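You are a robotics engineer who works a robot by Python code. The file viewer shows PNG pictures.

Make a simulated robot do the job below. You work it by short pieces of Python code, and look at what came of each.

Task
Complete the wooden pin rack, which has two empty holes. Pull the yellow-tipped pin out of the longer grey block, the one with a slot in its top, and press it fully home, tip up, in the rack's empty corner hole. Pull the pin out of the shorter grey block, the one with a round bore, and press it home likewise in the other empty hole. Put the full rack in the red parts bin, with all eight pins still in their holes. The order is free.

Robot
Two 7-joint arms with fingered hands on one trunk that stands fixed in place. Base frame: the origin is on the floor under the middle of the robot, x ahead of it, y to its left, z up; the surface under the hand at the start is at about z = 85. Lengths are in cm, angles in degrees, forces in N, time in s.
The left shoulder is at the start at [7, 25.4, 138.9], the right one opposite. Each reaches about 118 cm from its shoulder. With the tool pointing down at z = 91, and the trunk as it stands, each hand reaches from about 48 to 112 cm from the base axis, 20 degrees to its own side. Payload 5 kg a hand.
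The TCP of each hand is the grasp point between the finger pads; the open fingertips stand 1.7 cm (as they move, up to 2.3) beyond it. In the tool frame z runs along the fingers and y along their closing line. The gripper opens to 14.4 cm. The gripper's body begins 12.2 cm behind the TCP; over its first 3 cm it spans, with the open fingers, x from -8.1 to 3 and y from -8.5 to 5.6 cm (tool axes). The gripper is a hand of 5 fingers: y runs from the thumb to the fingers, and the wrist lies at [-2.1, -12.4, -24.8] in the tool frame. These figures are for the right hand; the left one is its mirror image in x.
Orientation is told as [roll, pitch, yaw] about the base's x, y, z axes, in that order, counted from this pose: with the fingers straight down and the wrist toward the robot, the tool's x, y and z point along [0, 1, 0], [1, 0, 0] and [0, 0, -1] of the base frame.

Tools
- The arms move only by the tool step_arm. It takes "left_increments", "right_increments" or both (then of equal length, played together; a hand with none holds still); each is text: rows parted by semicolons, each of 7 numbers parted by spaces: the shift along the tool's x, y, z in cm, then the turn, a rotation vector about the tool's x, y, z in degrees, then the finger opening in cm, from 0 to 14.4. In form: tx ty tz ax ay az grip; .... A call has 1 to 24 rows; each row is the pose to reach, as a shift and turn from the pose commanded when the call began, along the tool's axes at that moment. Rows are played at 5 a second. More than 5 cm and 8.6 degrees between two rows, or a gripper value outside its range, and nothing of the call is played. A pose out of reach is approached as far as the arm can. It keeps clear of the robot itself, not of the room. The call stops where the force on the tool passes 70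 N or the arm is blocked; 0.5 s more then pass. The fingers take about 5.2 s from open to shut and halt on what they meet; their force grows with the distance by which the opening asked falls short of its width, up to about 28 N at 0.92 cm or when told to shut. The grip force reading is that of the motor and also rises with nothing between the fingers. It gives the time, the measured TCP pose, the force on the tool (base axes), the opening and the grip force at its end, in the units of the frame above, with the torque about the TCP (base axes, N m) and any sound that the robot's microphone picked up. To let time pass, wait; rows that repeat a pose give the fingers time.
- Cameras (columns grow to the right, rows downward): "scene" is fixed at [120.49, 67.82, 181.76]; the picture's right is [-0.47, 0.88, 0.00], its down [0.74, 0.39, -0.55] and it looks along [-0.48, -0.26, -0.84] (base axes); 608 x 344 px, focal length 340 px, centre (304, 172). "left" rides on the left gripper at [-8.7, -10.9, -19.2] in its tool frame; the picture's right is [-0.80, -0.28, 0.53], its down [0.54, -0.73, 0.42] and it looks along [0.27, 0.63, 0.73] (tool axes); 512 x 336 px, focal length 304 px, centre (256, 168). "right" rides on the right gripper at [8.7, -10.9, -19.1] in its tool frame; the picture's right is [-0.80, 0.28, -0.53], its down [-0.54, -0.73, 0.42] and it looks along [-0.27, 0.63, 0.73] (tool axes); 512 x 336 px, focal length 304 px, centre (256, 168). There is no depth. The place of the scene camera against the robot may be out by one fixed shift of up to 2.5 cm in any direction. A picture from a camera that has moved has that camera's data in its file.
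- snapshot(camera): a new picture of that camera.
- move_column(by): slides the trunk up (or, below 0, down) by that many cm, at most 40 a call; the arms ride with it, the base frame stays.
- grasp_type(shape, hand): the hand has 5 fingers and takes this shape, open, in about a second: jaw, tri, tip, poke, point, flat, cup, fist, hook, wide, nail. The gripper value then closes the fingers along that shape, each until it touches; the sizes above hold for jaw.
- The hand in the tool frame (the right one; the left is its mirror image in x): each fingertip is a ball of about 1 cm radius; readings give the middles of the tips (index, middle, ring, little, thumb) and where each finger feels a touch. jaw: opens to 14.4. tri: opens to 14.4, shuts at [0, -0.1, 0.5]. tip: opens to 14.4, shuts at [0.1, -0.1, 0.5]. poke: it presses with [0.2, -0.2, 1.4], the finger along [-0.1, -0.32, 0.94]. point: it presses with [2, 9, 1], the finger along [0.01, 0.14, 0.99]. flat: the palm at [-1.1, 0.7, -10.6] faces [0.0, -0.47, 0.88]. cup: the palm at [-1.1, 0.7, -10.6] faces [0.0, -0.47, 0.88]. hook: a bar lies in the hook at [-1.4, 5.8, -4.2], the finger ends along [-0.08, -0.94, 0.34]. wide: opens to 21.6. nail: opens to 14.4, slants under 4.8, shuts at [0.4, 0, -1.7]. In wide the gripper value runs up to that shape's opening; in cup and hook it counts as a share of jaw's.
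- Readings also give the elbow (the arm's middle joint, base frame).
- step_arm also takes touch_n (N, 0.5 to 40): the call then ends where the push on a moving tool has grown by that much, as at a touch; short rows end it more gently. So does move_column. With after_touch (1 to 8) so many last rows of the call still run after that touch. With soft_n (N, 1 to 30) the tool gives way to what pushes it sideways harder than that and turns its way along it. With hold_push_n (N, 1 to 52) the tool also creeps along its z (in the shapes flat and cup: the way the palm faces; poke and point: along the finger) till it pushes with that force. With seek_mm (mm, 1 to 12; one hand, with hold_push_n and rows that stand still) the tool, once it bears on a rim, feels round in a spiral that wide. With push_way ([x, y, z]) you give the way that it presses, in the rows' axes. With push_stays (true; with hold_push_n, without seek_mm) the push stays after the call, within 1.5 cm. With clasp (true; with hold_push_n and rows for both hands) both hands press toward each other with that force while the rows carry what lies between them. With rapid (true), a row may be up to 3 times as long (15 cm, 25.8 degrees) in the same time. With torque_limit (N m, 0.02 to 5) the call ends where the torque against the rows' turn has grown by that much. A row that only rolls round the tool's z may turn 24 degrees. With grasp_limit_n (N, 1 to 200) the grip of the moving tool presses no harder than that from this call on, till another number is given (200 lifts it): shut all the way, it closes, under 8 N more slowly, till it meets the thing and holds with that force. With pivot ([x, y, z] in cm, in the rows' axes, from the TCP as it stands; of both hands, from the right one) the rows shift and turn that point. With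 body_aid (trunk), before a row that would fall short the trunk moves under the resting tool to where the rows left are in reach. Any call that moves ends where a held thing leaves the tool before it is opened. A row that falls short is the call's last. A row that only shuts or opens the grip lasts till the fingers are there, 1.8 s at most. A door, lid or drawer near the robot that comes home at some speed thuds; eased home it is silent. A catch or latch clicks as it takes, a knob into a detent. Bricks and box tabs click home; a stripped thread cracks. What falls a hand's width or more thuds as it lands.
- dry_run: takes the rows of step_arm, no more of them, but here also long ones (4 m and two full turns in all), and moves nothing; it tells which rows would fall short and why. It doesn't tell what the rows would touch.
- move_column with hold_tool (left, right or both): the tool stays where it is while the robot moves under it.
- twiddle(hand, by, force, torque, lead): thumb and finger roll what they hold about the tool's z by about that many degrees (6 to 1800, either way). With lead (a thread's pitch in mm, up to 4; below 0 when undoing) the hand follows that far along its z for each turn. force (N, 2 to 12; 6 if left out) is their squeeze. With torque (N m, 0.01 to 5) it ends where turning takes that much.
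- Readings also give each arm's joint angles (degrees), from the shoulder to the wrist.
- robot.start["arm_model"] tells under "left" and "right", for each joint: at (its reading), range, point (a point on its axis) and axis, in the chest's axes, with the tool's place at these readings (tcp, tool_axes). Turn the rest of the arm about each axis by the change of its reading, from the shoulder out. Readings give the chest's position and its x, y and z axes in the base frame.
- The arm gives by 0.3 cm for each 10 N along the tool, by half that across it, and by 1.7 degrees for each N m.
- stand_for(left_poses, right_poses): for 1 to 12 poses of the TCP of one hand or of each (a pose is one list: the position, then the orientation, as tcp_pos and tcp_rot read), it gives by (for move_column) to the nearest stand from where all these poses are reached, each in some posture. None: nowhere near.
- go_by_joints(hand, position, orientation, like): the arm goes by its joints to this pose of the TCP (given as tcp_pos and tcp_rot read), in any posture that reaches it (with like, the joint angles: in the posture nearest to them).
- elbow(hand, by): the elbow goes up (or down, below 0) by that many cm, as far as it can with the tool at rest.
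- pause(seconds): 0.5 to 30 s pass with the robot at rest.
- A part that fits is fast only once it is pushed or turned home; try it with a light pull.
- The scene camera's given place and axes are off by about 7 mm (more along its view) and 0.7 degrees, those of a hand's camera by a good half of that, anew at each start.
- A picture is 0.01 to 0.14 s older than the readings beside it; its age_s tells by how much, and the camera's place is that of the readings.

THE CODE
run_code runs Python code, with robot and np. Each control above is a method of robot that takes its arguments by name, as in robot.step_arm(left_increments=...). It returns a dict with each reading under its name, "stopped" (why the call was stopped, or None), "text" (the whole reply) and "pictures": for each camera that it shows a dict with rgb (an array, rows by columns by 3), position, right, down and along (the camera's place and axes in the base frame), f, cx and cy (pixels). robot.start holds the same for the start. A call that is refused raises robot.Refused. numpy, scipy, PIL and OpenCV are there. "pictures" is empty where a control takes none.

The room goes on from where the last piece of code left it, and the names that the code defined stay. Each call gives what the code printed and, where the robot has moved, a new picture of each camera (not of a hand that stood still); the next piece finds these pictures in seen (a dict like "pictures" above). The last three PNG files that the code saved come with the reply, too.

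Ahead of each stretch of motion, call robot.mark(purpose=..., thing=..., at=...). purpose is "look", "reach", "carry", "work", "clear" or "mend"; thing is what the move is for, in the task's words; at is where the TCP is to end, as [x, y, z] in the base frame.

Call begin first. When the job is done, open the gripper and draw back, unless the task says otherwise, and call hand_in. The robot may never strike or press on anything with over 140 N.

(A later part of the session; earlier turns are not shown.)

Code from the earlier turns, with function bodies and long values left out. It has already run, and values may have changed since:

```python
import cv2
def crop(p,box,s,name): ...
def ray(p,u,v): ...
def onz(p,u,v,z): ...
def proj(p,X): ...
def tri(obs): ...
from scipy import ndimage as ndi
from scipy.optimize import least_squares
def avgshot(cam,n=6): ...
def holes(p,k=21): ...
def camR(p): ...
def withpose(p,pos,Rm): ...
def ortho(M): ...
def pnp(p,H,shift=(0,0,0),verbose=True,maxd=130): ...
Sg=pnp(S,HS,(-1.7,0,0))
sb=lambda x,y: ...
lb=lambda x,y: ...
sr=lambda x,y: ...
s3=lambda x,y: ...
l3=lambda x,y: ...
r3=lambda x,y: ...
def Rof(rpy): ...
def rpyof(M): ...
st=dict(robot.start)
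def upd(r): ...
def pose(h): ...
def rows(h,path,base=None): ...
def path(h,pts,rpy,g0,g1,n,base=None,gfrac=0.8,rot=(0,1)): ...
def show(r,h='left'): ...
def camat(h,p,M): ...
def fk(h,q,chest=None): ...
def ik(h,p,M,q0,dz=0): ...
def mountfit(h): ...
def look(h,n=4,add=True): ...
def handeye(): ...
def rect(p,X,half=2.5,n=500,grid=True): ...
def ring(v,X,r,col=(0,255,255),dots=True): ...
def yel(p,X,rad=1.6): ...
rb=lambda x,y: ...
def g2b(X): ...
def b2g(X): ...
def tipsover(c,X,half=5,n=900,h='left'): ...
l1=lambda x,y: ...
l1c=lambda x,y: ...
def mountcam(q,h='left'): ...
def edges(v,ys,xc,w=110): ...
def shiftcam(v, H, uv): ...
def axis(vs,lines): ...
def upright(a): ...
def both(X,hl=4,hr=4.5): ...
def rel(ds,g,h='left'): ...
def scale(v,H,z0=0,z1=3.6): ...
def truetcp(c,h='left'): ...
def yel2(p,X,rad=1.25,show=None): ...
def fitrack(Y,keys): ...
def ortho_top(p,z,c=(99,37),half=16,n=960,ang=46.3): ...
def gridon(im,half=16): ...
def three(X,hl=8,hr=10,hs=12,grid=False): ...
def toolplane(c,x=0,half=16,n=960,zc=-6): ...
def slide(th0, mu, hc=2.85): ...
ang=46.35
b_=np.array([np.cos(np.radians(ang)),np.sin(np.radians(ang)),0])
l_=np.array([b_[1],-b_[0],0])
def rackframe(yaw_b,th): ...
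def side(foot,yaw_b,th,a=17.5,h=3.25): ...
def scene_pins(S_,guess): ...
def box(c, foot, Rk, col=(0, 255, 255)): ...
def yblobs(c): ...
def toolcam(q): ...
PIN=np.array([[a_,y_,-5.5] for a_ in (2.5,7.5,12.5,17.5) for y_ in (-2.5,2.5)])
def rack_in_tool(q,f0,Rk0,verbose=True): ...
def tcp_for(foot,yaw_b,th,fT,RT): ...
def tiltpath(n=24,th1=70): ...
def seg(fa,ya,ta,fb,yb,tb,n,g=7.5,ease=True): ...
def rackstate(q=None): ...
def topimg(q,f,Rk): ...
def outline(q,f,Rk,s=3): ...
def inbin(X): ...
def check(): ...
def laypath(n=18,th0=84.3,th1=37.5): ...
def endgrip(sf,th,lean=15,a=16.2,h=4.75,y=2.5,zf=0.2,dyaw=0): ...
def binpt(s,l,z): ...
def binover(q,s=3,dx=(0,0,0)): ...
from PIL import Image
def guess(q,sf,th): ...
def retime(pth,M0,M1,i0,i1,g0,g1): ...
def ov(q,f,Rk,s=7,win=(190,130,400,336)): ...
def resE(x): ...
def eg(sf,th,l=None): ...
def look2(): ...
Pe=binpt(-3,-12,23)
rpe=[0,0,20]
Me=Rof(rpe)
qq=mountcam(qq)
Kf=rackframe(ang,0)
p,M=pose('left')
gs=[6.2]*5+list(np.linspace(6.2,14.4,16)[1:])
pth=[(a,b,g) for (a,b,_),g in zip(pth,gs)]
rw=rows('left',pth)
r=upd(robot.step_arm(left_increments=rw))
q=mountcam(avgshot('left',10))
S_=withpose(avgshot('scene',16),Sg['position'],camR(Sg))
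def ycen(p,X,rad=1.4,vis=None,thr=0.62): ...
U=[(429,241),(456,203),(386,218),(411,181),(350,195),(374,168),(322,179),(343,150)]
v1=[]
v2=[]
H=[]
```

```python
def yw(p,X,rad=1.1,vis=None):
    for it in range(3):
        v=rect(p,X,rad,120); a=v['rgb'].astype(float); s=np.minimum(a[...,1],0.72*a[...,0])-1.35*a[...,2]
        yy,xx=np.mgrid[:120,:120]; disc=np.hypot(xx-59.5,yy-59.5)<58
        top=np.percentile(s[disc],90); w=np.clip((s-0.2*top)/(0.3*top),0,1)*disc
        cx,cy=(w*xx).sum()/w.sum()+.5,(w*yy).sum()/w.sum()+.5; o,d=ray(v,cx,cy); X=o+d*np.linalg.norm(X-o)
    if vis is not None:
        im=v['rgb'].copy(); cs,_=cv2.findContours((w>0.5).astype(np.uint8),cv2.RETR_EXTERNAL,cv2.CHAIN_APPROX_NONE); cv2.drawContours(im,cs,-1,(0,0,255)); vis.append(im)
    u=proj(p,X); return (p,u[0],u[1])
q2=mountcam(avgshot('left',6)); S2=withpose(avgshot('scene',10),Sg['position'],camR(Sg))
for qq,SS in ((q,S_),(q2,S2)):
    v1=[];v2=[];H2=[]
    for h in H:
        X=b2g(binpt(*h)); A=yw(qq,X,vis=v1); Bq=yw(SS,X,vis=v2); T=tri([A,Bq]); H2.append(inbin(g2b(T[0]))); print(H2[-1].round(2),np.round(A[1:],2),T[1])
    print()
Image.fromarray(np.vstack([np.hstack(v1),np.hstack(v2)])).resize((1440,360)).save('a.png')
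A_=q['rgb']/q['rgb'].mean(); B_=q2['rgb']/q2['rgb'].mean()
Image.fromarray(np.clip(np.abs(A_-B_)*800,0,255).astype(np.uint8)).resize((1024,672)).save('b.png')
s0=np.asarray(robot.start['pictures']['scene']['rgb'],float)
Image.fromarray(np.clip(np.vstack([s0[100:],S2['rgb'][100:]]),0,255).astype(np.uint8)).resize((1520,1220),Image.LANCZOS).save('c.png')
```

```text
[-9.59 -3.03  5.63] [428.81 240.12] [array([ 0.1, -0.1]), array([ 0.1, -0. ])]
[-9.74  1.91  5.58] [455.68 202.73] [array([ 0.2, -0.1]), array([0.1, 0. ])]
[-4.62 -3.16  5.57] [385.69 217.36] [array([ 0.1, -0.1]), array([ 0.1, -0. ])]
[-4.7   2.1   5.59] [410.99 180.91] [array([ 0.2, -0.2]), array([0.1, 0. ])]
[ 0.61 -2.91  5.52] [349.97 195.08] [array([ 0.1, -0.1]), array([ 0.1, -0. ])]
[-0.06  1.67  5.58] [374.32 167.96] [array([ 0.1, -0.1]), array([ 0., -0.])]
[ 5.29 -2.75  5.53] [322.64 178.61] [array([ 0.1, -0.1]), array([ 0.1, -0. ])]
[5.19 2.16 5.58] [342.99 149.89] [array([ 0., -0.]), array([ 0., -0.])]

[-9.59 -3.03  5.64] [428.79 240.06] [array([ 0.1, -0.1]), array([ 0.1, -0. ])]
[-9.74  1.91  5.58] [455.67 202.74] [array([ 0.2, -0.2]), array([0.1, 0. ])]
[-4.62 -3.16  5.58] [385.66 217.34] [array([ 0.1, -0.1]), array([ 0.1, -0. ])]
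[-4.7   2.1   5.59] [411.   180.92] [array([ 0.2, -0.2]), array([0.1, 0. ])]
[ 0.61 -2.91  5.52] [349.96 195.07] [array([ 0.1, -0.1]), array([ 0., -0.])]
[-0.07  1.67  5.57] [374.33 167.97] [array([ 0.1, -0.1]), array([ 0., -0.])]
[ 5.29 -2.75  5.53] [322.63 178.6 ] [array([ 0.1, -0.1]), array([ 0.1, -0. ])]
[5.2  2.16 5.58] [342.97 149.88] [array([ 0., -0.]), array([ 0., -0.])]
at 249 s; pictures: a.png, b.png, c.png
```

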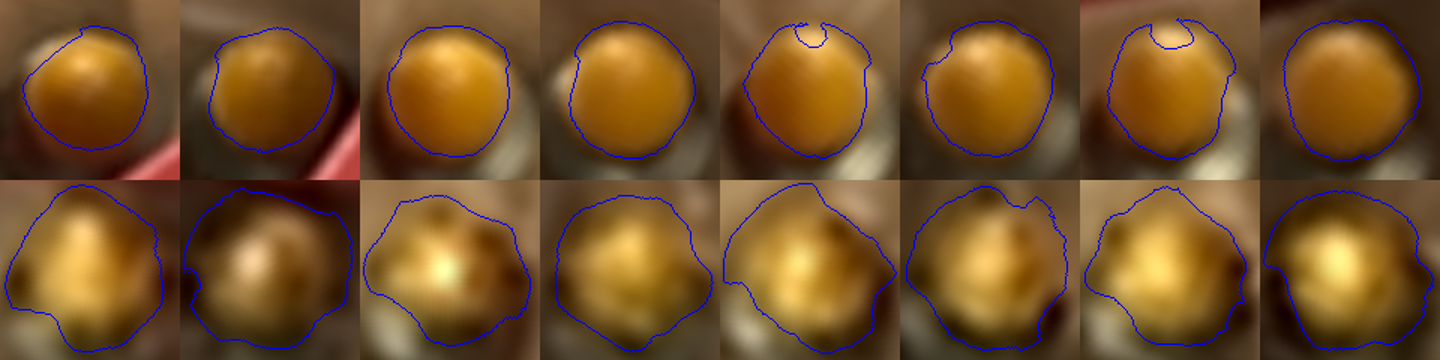

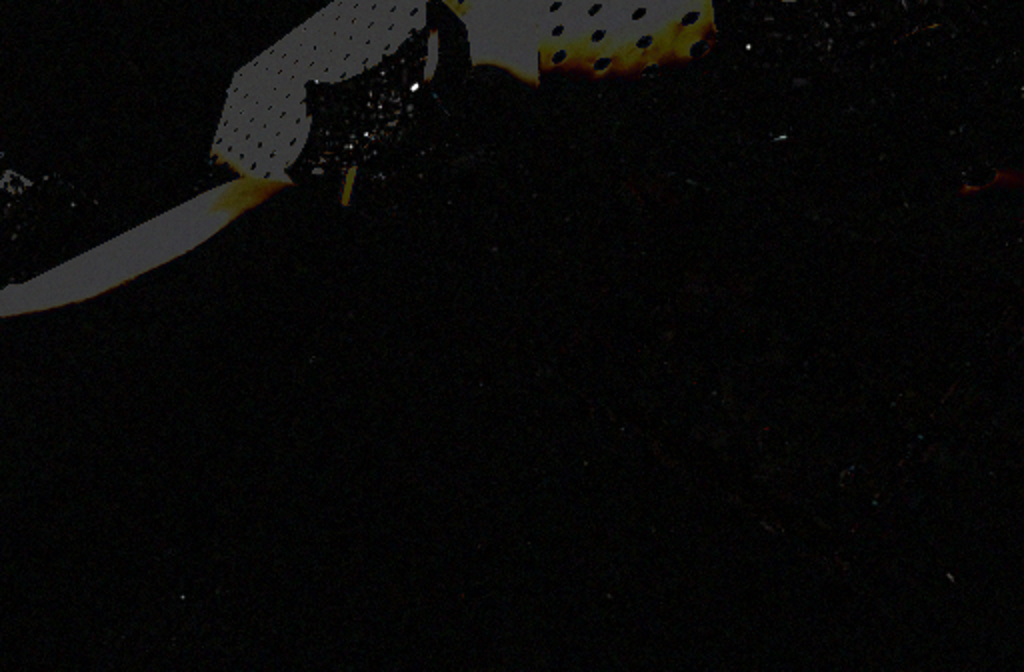

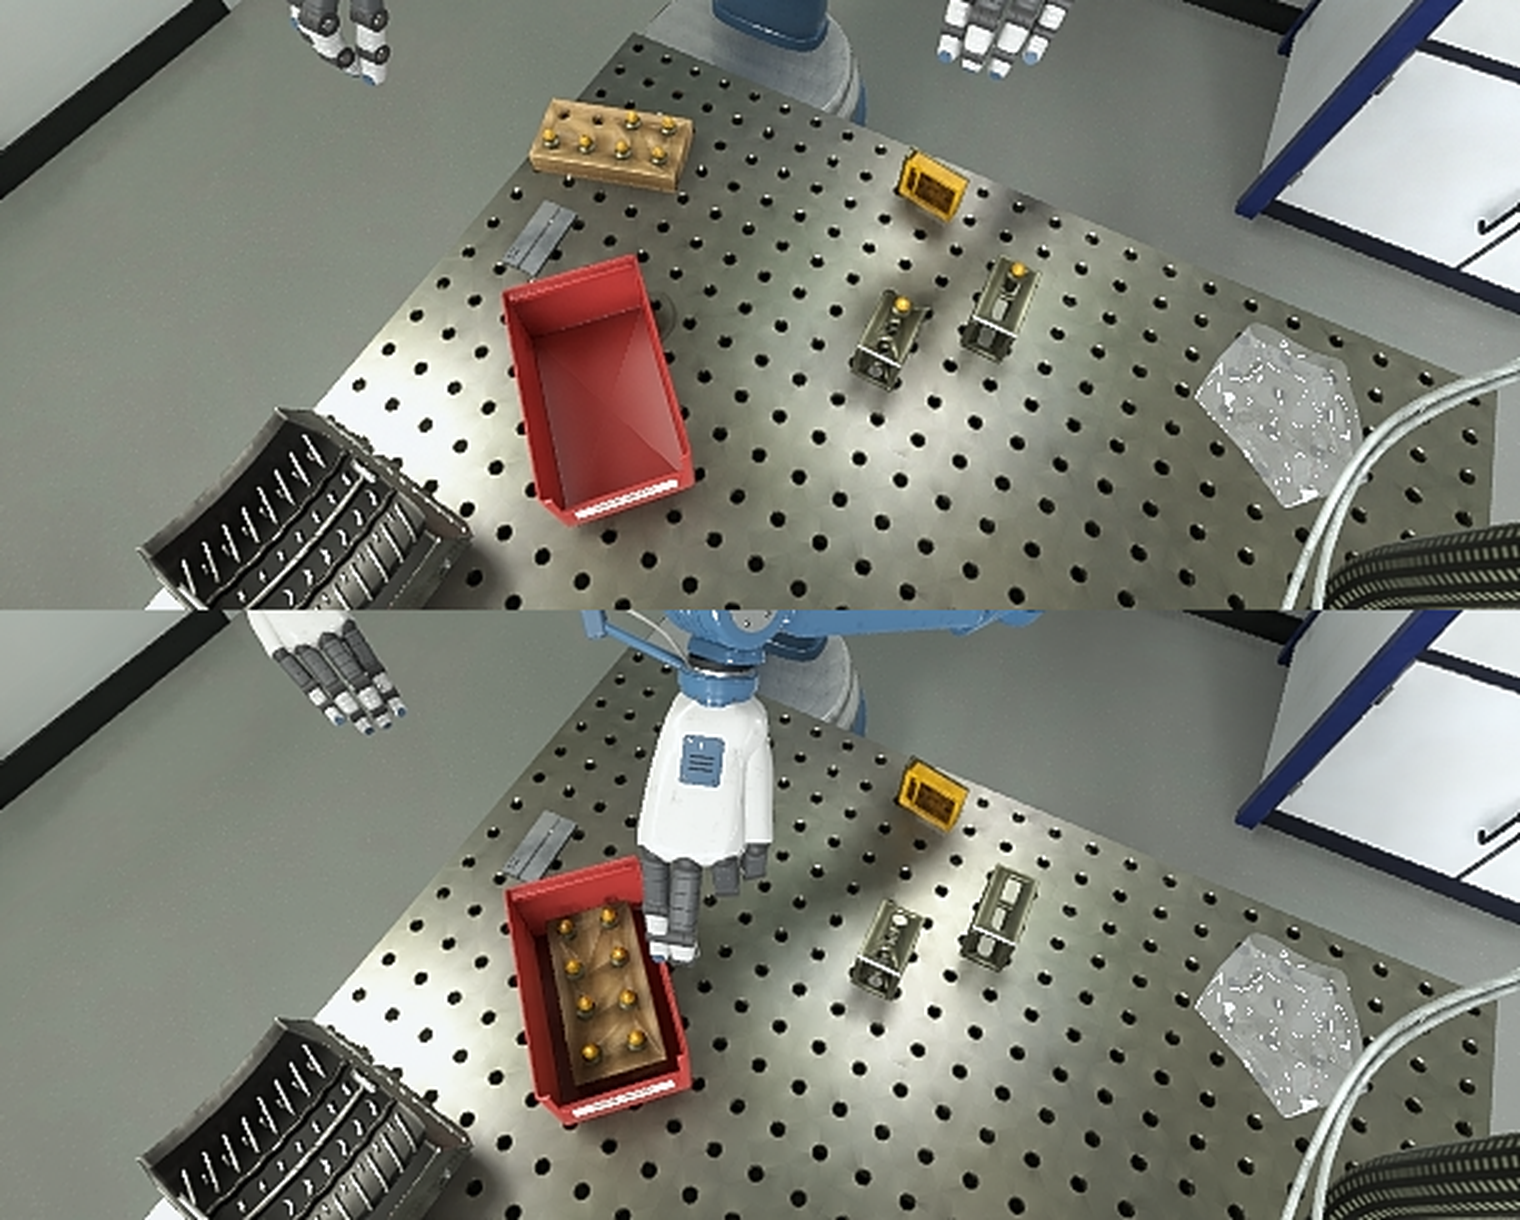

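```python
H2=np.array(H2); rpn=[0,-20,38]; Mn=Rof(rpn); tT=np.array([0.0,-5.25,0.35])
dirn=np.array([0.63,0.78,0]); hd=H2[5].copy()
Ts=hd-2.55*dirn+[0,0,0.1]; Te=hd+(0.7-1.8)*dirn+[0,0,0.1]
Phv=binpt(*(Ts+[0,0,2.4]))-Mn@tT
p,M=pose('left')
pth=path('left',[Phv+[0,0,14]-1.0*l_,Phv+[0,0,9],Phv],rpn,14.4,8.0,18,gfrac=0.72,rot=(0,0.8))
for pp,MM,g in pth:
    d=(g+2.24)/2; print(inbin(pp).round(1),[inbin(pp+MM@np.array(t)).round(1).tolist() for t in ([-1.2,d,0.6],[0,-d,0.4],[6.1,3,-4.5])])
rw=rows('left',pth); print(robot.dry_run(left_increments=rw)['text'])
```

```text
[ -2.9 -12.1  23. ] [[3.9, -7.5, 22.3], [-10.1, -15.6, 22.6], [2.5, -16.3, 27.5]]
[ -2.6 -11.6  23. ] [[3.9, -7.2, 22.5], [-9.7, -15.0, 22.6], [2.7, -15.9, 27.5]]
[ -2.2 -10.9  23.1] [[4.2, -6.6, 22.6], [-9.1, -14.0, 22.5], [3.0, -15.2, 27.7]]
[-1.7 -9.8 23.1] [[4.6, -5.8, 22.8], [-8.4, -12.8, 22.4], [3.3, -14.3, 27.8]]
[-1.  -8.6 23.1] [[5.1, -4.8, 23.0], [-7.6, -11.2, 22.2], [3.7, -13.2, 27.9]]
[-0.3 -7.1 23.1] [[5.7, -3.5, 23.1], [-6.6, -9.5, 22.0], [4.2, -11.8, 27.9]]
[ 0.5 -5.4 22.8] [[6.4, -2.2, 23.1], [-5.6, -7.6, 21.5], [4.7, -10.4, 27.7]]
[ 1.3 -3.8 22.2] [[7.0, -0.8, 22.7], [-4.6, -5.6, 20.7], [5.2, -8.9, 27.2]]
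[ 2.  -2.2 21.1] [[7.6, 0.5, 21.8], [-3.6, -3.8, 19.4], [5.5, -7.5, 26.2]]
[ 2.6 -1.  19.6] [[8.0, 1.5, 20.5], [-2.8, -2.3, 17.7], [5.7, -6.5, 24.8]]
[ 2.9 -0.3 17.8] [[8.1, 2.0, 18.8], [-2.3, -1.3, 15.8], [5.6, -5.9, 23.0]]
[ 3.   0.1 16. ] [[8.0, 2.1, 17.2], [-1.9, -0.7, 13.9], [5.4, -5.7, 21.2]]
[ 3.1  0.3 14.4] [[7.9, 2.2, 15.5], [-1.6, -0.4, 12.2], [5.2, -5.6, 19.6]]
[ 3.1  0.3 12.9] [[7.9, 2.3, 14.1], [-1.5, -0.3, 10.8], [5.2, -5.5, 18.2]]
[ 3.1  0.4 11.8] [[7.9, 2.3, 12.9], [-1.5, -0.3, 9.6], [5.2, -5.5, 17.0]]
[ 3.1  0.4 10.9] [[7.9, 2.3, 12.1], [-1.5, -0.3, 8.8], [5.2, -5.5, 16.2]]
[ 3.1  0.4 10.4] [[7.9, 2.3, 11.6], [-1.5, -0.3, 8.2], [5.2, -5.5, 15.6]]
[ 3.1  0.4 10.2] [[7.9, 2.3, 11.4], [-1.5, -0.3, 8.1], [5.2, -5.5, 15.5]]
every row is in reach
left fingertips at the last pose, as now bent (base frame): [[107.7, 42.8, 97.7], [106.2, 44.8, 97.7], [95.8, 39.5, 102.5], [94.4, 40.5, 103.2], [94.8, 34.3, 92.3]]
at 251 s; pictures: scene
```

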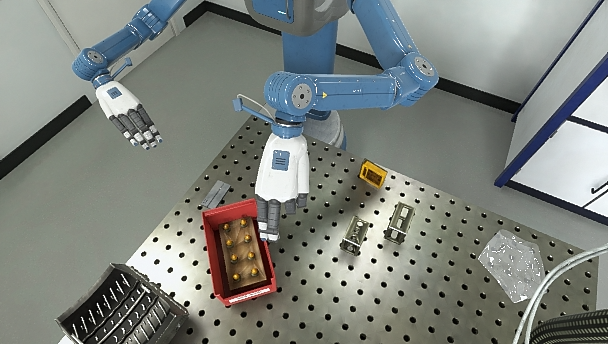

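```python
robot.mark(purpose='mend',thing='leaning pin in the rack',at=list(binpt(*Te)-Mn@tT))
r=upd(robot.step_arm(left_increments=rw)); show(r)
q3=mountcam(avgshot('left',4))
def ov2(q,s=6,win=(170,130,400,336)):
    im=cv2.resize(np.clip(q['rgb'],0,255).astype(np.uint8),None,fx=s,fy=s,interpolation=cv2.INTER_CUBIC); c=toolcam(q)
    for h in H2:
        u=proj(q,b2g(binpt(*h)))*s; cv2.circle(im,(int(u[0]),int(u[1])),4,(0,0,255),-1)
    for t in st['left_fingertips']:
        u=proj(c,np.array(t))*s; cv2.circle(im,(int(u[0]),int(u[1])),4,(255,0,255),-1)
    return im[win[1]*s:win[3]*s,win[0]*s:win[2]*s]
Image.fromarray(ov2(q3)).save('a.png')
def heads(q,idx=(5,7)):
    out={}
    for i in idx:
        X=b2g(binpt(*H2[i])); A=yw(q,X); out[i]=inbin(g2b(onz(q,A[1],A[2],X[2]))); print(i,out[i].round(2),(out[i]-H2[i]).round(2))
    print('thumb',inbin(q['tcp']+q['M']@np.array(st['left_fingertips'][4])))
    return out
hh=heads(q3); print(Ts,Te)
```

```text
t 256.3 stopped: None
  left_tcp_pos [100.72, 38.95, 95.26]
  left_tcp_rot [-0.1, -20.0, 38.1]
  left_wrist_force [1.1, -0.9, 0.1]
  left_ft_torque [-0.02, 0.0, -0.01]
  left_gripper_width 7.96
  left_gripper_force 0.0
  left_shape tri
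  left_fingertips [[-1.19, 4.95, 0.61], [1.16, 4.98, 0.59], [3.5, -1.08, -7.81], [5.19, -1.12, -8.72], [0.05, -5.03, 0.42]]
  left_joint angles [66.5, 33.7, -61.2, 73.1, 12.8, -78.4, 72.8]
  left_elbow [45.21, 48.77, 110.19]
  left joints allow a turn about the tool's z of [120.0, -70.0]
5 [-0.08  1.67  5.57] [-0.02 -0.01  0.  ]
7 [5.15 2.17 5.58] [-0.05  0.01  0.  ]
thumb [-1.53 -0.29  7.97]
[-1.67 -0.32  5.67] [-0.76  0.82  5.67]
at 256 s; pictures: scene, left, a.png
```

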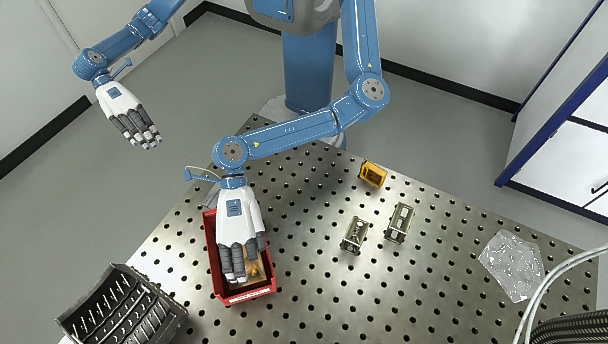

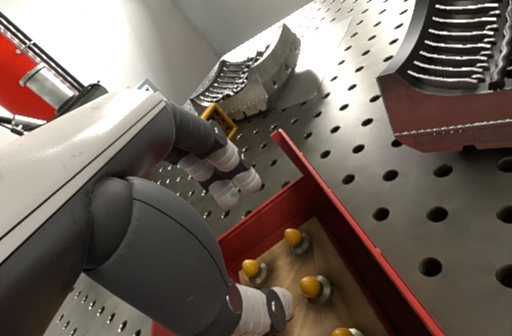

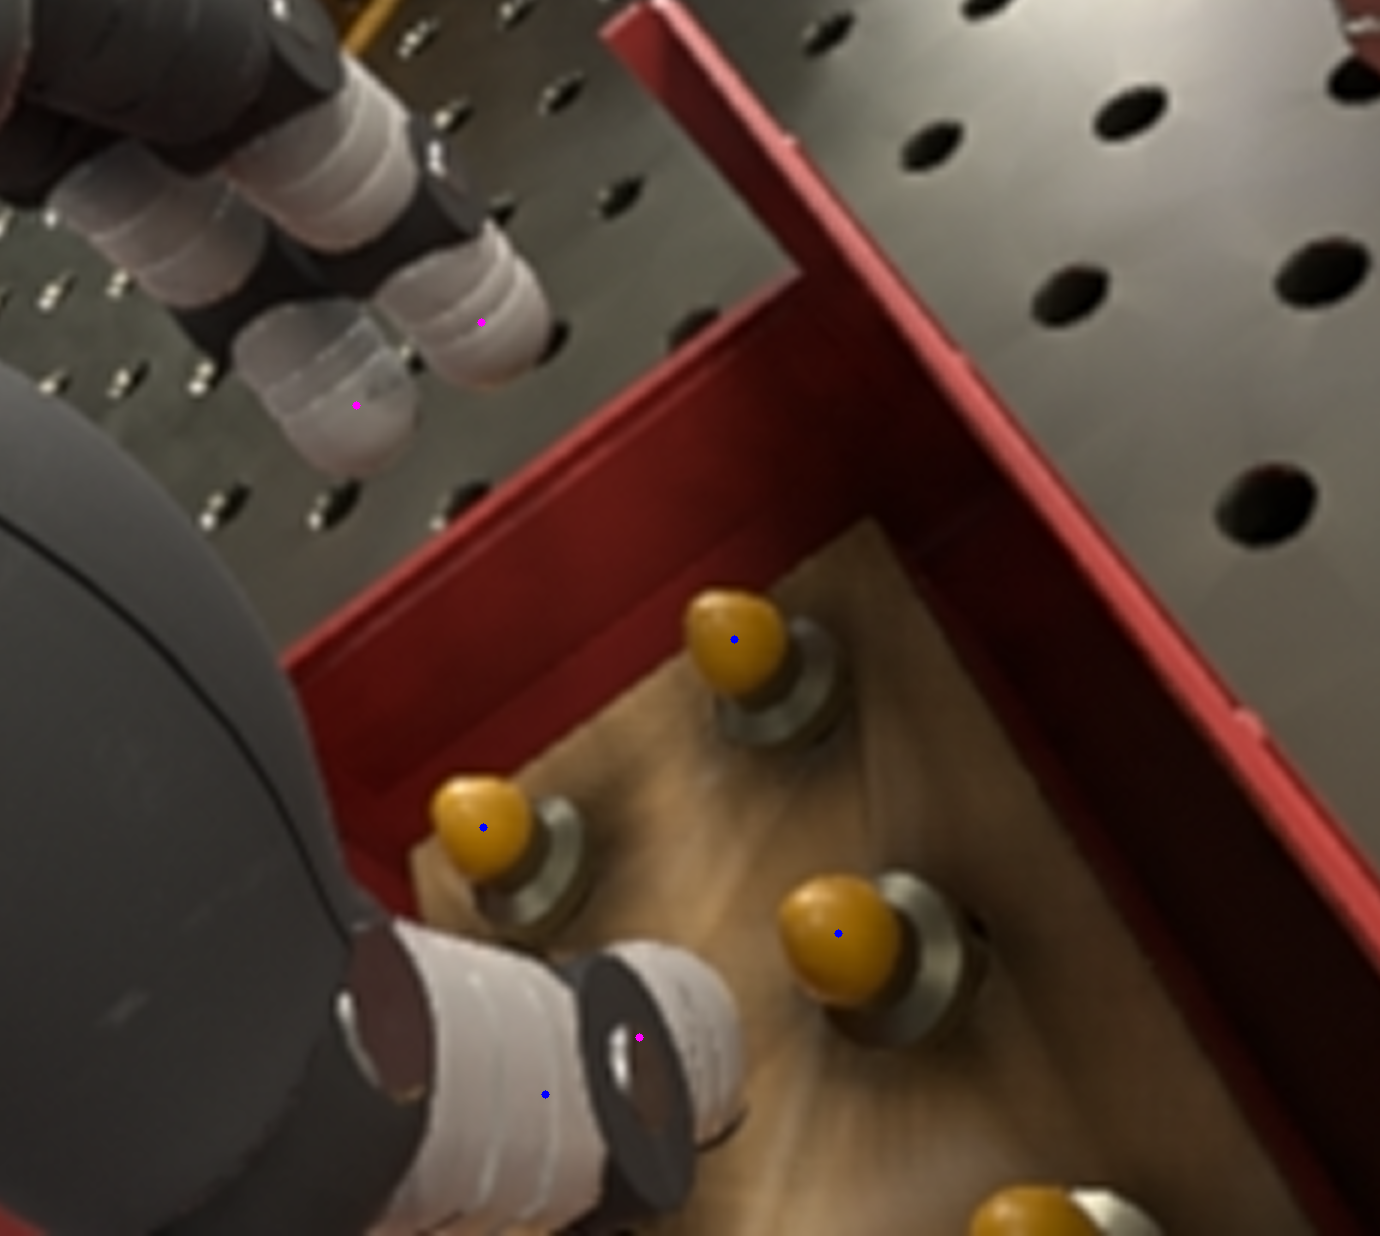

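```python
T0=np.array([-1.53,-0.29,7.97])
pts=[(-1.55,-0.3,7.6),(-1.6,-0.3,7.0),(-1.6,-0.28,6.35),(-1.55,-0.18,5.85),(-1.38,0.05,5.68),(-1.2,0.28,5.67),(-1.05,0.47,5.67),(-0.92,0.63,5.67),(-0.83,0.74,5.67),(-0.79,0.79,5.67)]
ds=[binpt(*e)-binpt(*T0) for e in pts]
r=upd(robot.step_arm(left_increments=rel(ds,8.0),touch_n=4)); show(r)
q4=mountcam(avgshot('left',4)); Image.fromarray(ov2(q4)).save('a.png'); hh=heads(q4)
```

```text
t 258.9 stopped: None
  left_tcp_pos [102.13, 38.78, 93.06]
  left_tcp_rot [-0.1, -20.0, 38.1]
  left_wrist_force [-0.6, 0.3, -1.0]
  left_ft_torque [0.0, 0.01, -0.01]
  left_gripper_width 7.96
  left_gripper_force 0.0
  left_shape tri
  left_fingertips [[-1.19, 4.95, 0.61], [1.16, 4.98, 0.59], [3.5, -1.08, -7.81], [5.19, -1.12, -8.72], [0.05, -5.03, 0.42]]
  left_joint angles [66.4, 32.0, -62.5, 69.1, 12.2, -75.6, 73.8]
  left_elbow [45.5, 47.57, 110.05]
  left joints allow a turn about the tool's z of [110.0, -60.0]
5 [0.73 2.27 5.57] [0.79 0.6  0.  ]
7 [5.42 2.17 5.58] [0.22 0.01 0.  ]
thumb [-0.67  0.85  5.76]
at 259 s; pictures: scene, left, a.png
```

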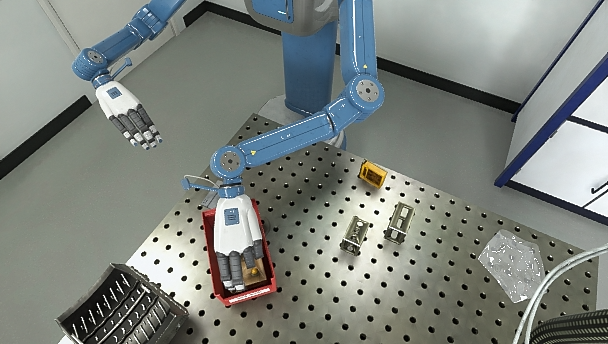

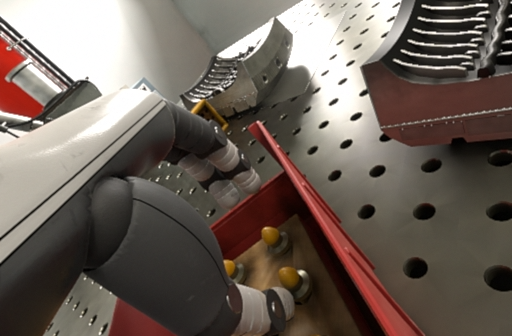

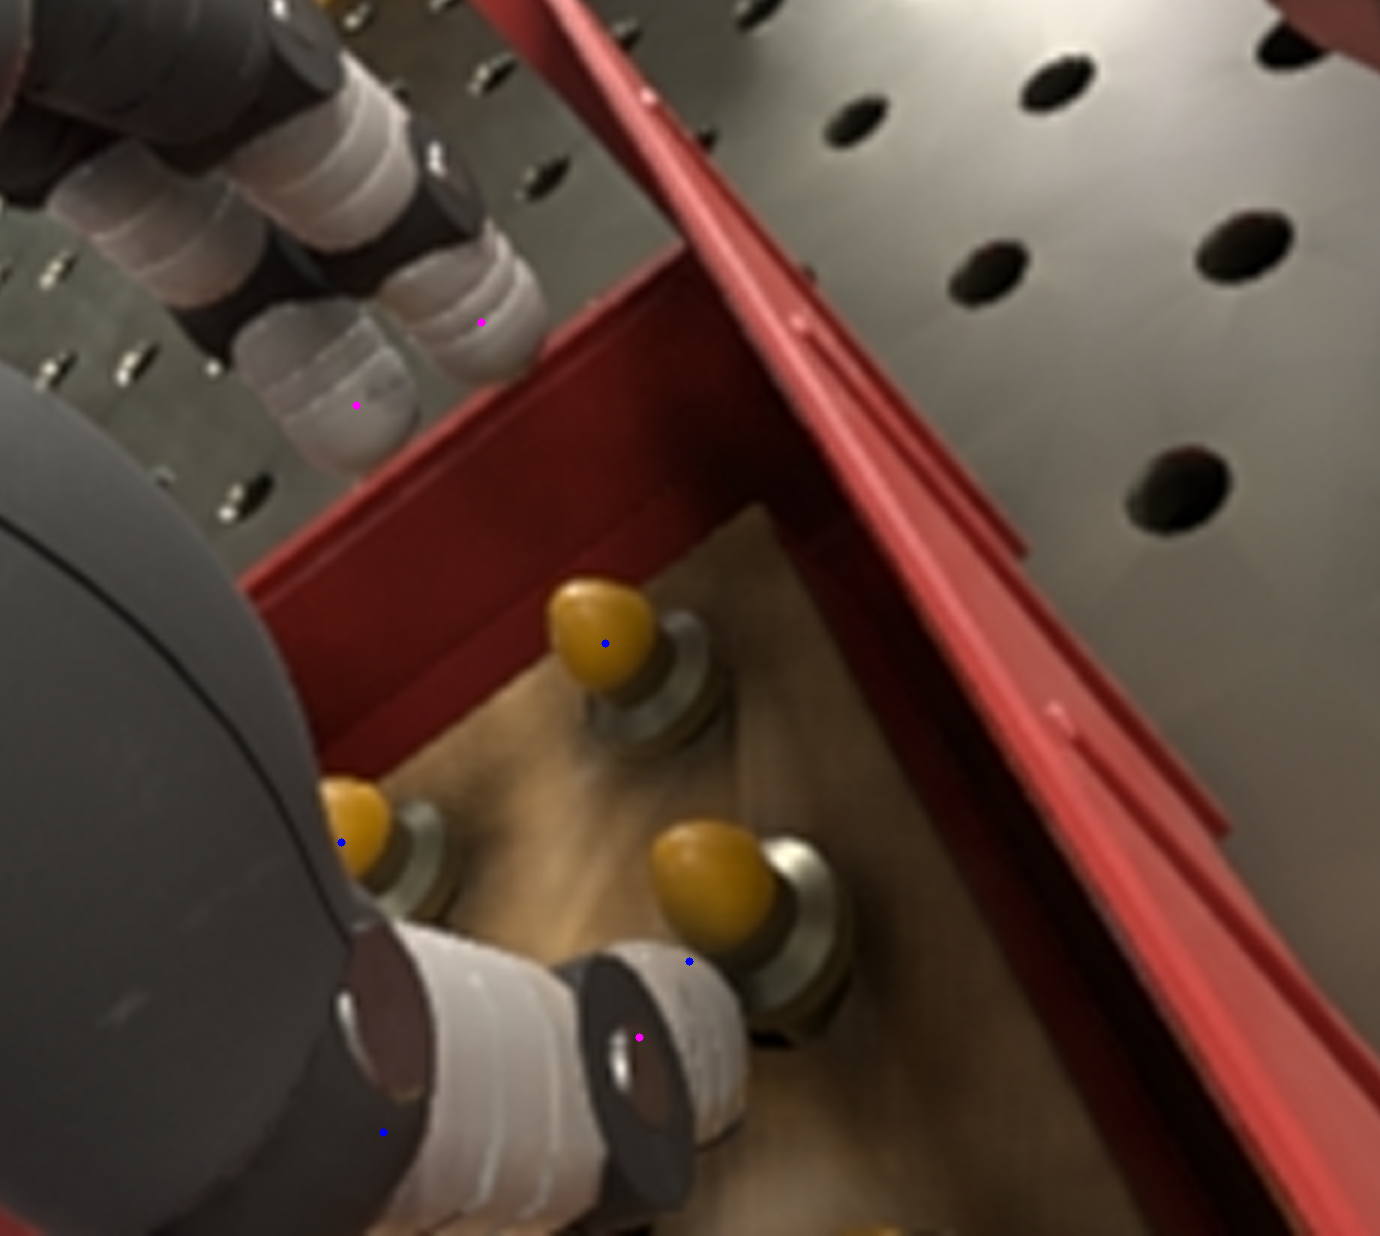

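```python
Pe=binpt(-2.5,-14.5,25); p,M=pose('left'); back=-(0.63*b_+0.78*l_)
robot.mark(purpose='clear',thing='full pin rack',at=list(Pe))
p1=p+0.6*back+[0,0,0.5]
pth=[(p+0.25*back+[0,0,0.05],M,8.0),(p1,M,8.0)]+path('left',[p1+[0,0,11]+0.6*back,p1+[0,0,17]+1.5*back,Pe],rpe,8,14.4,20,base=(p1,M),gfrac=1,rot=(0.3,1))[1:]
gs=[8.0]*6+list(np.linspace(8.0,14.0,16)[1:]); pth=[(a,b,g) for (a,b,_),g in zip(pth,gs)]
r=upd(robot.step_arm(left_increments=rows('left',pth))); show(r)
q5=mountcam(avgshot('left',5)); S5=withpose(avgshot('scene',8),Sg['position'],camR(Sg))
Hn=H2.copy(); Hn[5]=[0.45,2.25,5.58]; H3=[]; v1=[];v2=[]
for h in Hn:
    X=b2g(binpt(*h)); A=yw(q5,X,vis=v1); Bq=yw(S5,X,vis=v2); T=tri([A,Bq]); H3.append(inbin(g2b(T[0])))
H3=np.array(H3)
def resg(x):
    c_,s_=np.cos(x[2]),np.sin(x[2]); return (H3[:,:2]-(x[:2]+PIN[:,:2]@np.array([[c_,s_],[-s_,c_]]))).ravel()
so=least_squares(resg,[-12,0,0]); print(np.c_[H3,so.fun.reshape(-1,2)].round(2), np.degrees(so.x[2]))
Image.fromarray(rect(q5,b2g(binpt(-2,0,5)),13,1200)['rgb']).save('a.png')
Image.fromarray(rect(S5,b2g(binpt(-1,0,6)),17,1000)['rgb']).save('b.png')
```

```text
t 263.5 stopped: None
  left_tcp_pos [86.18, 45.39, 110.25]
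  left_tcp_rot [-0.3, 0.0, 19.9]
  left_wrist_force [-0.8, 0.2, 0.4]
  left_ft_torque [0.03, 0.02, 0.01]
  left_gripper_width 13.97
  left_gripper_force 0.1
  left_shape tri
  left_fingertips [[-1.18, 7.96, 0.49], [1.21, 7.96, 0.58], [3.5, -1.08, -7.81], [5.19, -1.12, -8.72], [0.02, -8.07, 0.31]]
  left_joint angles [71.8, 51.2, -48.8, 89.2, 49.1, -90.2, 44.3]
  left_elbow [37.54, 60.15, 117.51]
  left joints allow a turn about the tool's z of [120.0, -120.0]
[[-9.48 -3.03  5.89  0.03  0.05]
 [-9.64  1.9   5.8  -0.02 -0.02]
 [-4.56 -3.16  5.71 -0.05 -0.18]
 [-4.63  2.09  5.69 -0.01  0.06]
 [ 0.65 -2.88  5.65  0.16 -0.01]
 [ 0.56  2.28  5.6   0.18  0.15]
 [ 5.33 -2.73  5.68 -0.15  0.04]
 [ 5.24  2.14  5.71 -0.14 -0.09]] 1.201672825091216
at 264 s; pictures: scene, left, a.png, b.png
```

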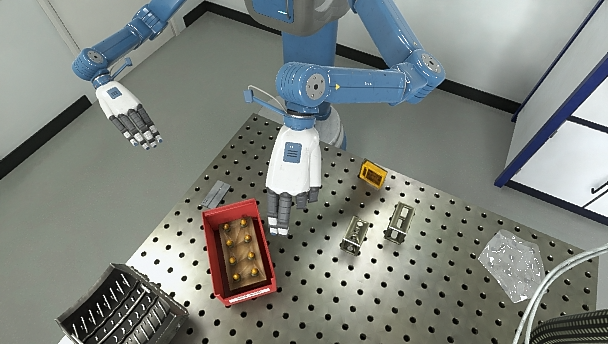

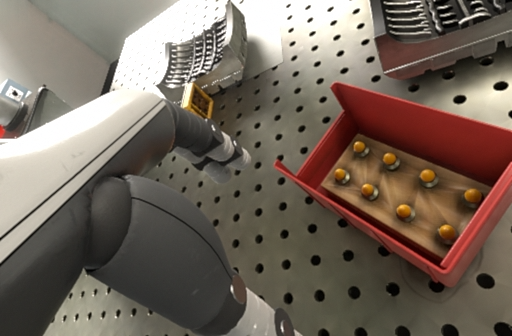

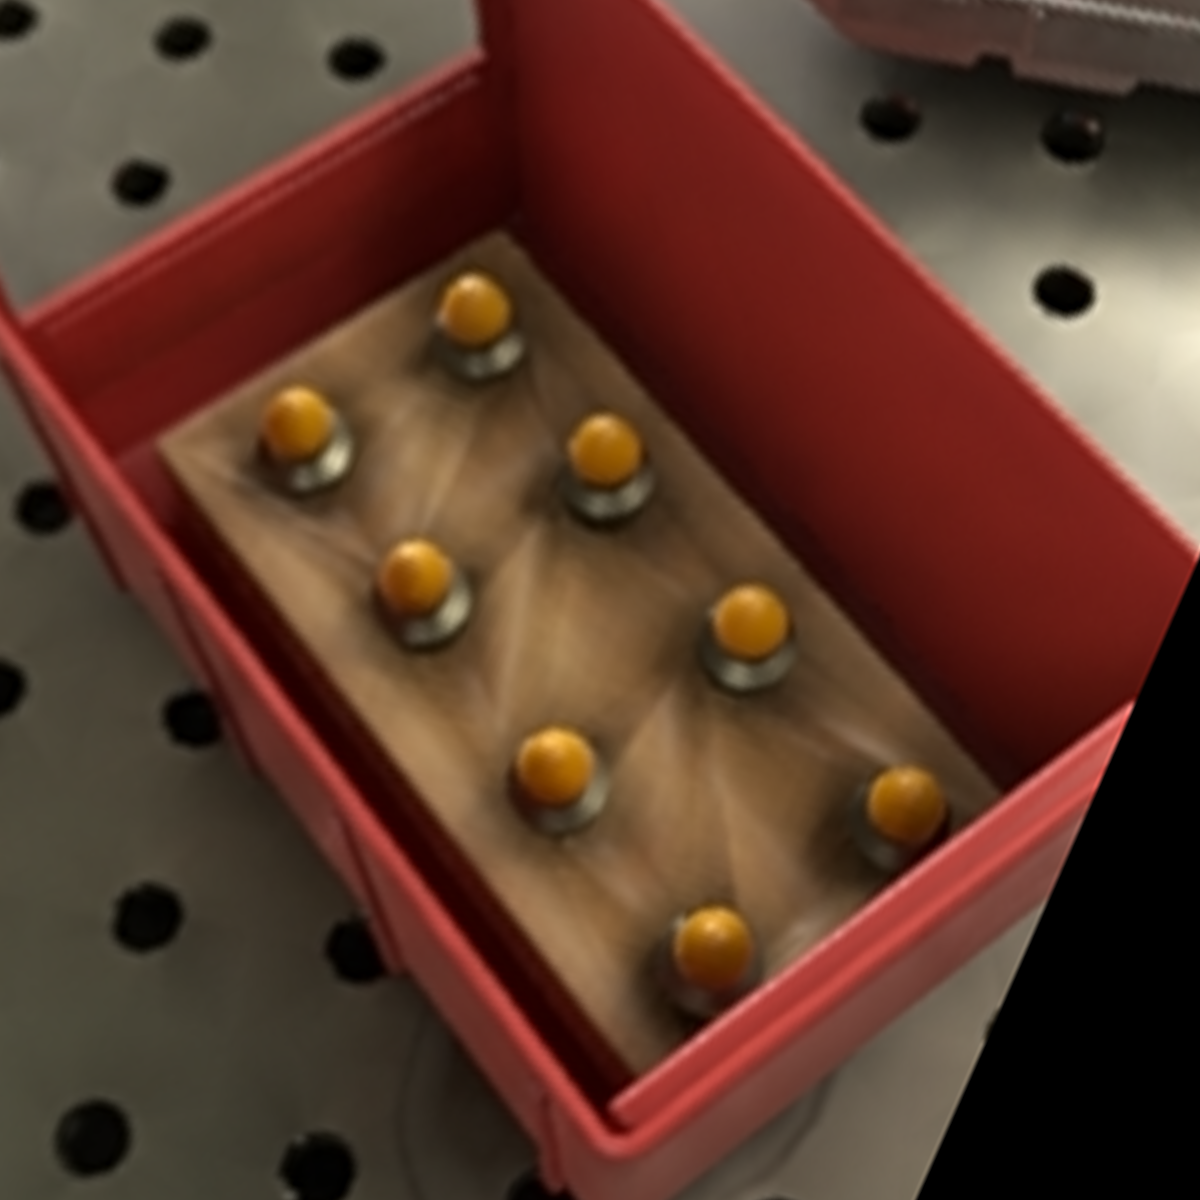

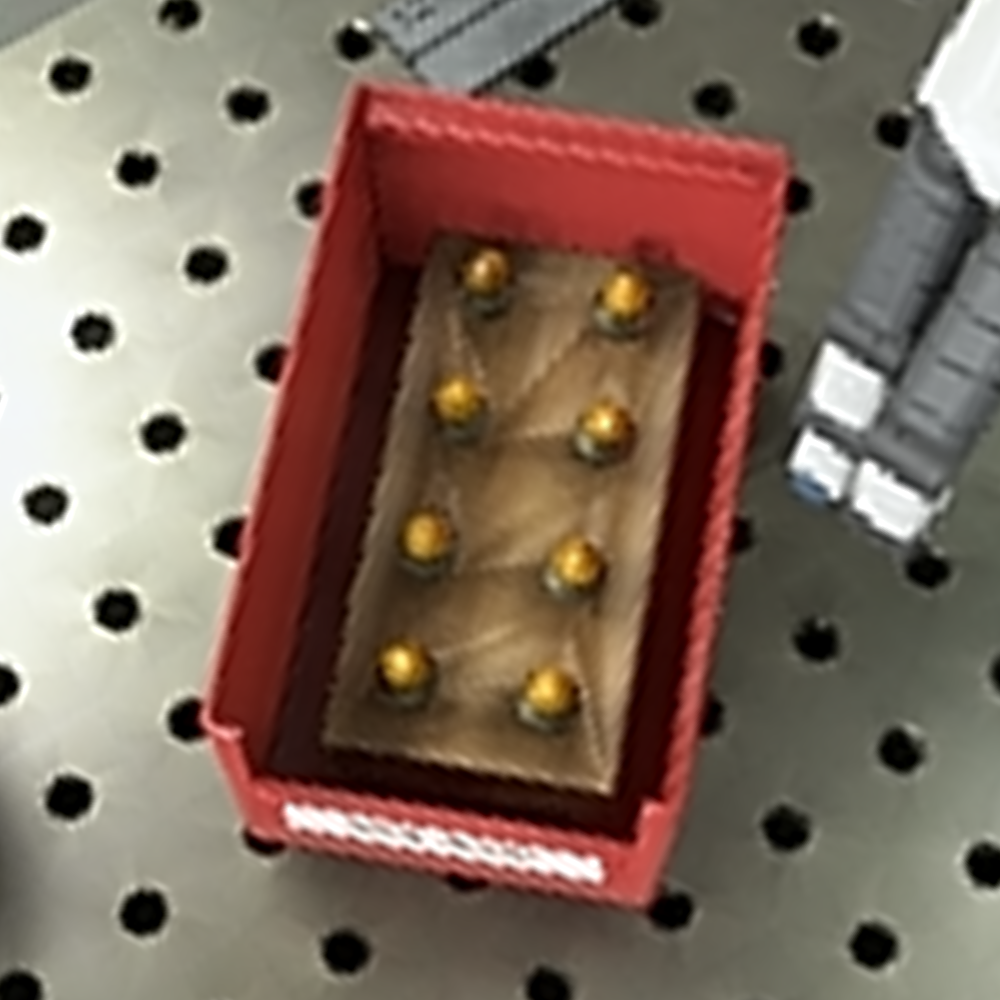

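Request:
hand_in()

```text
Handed in.
```

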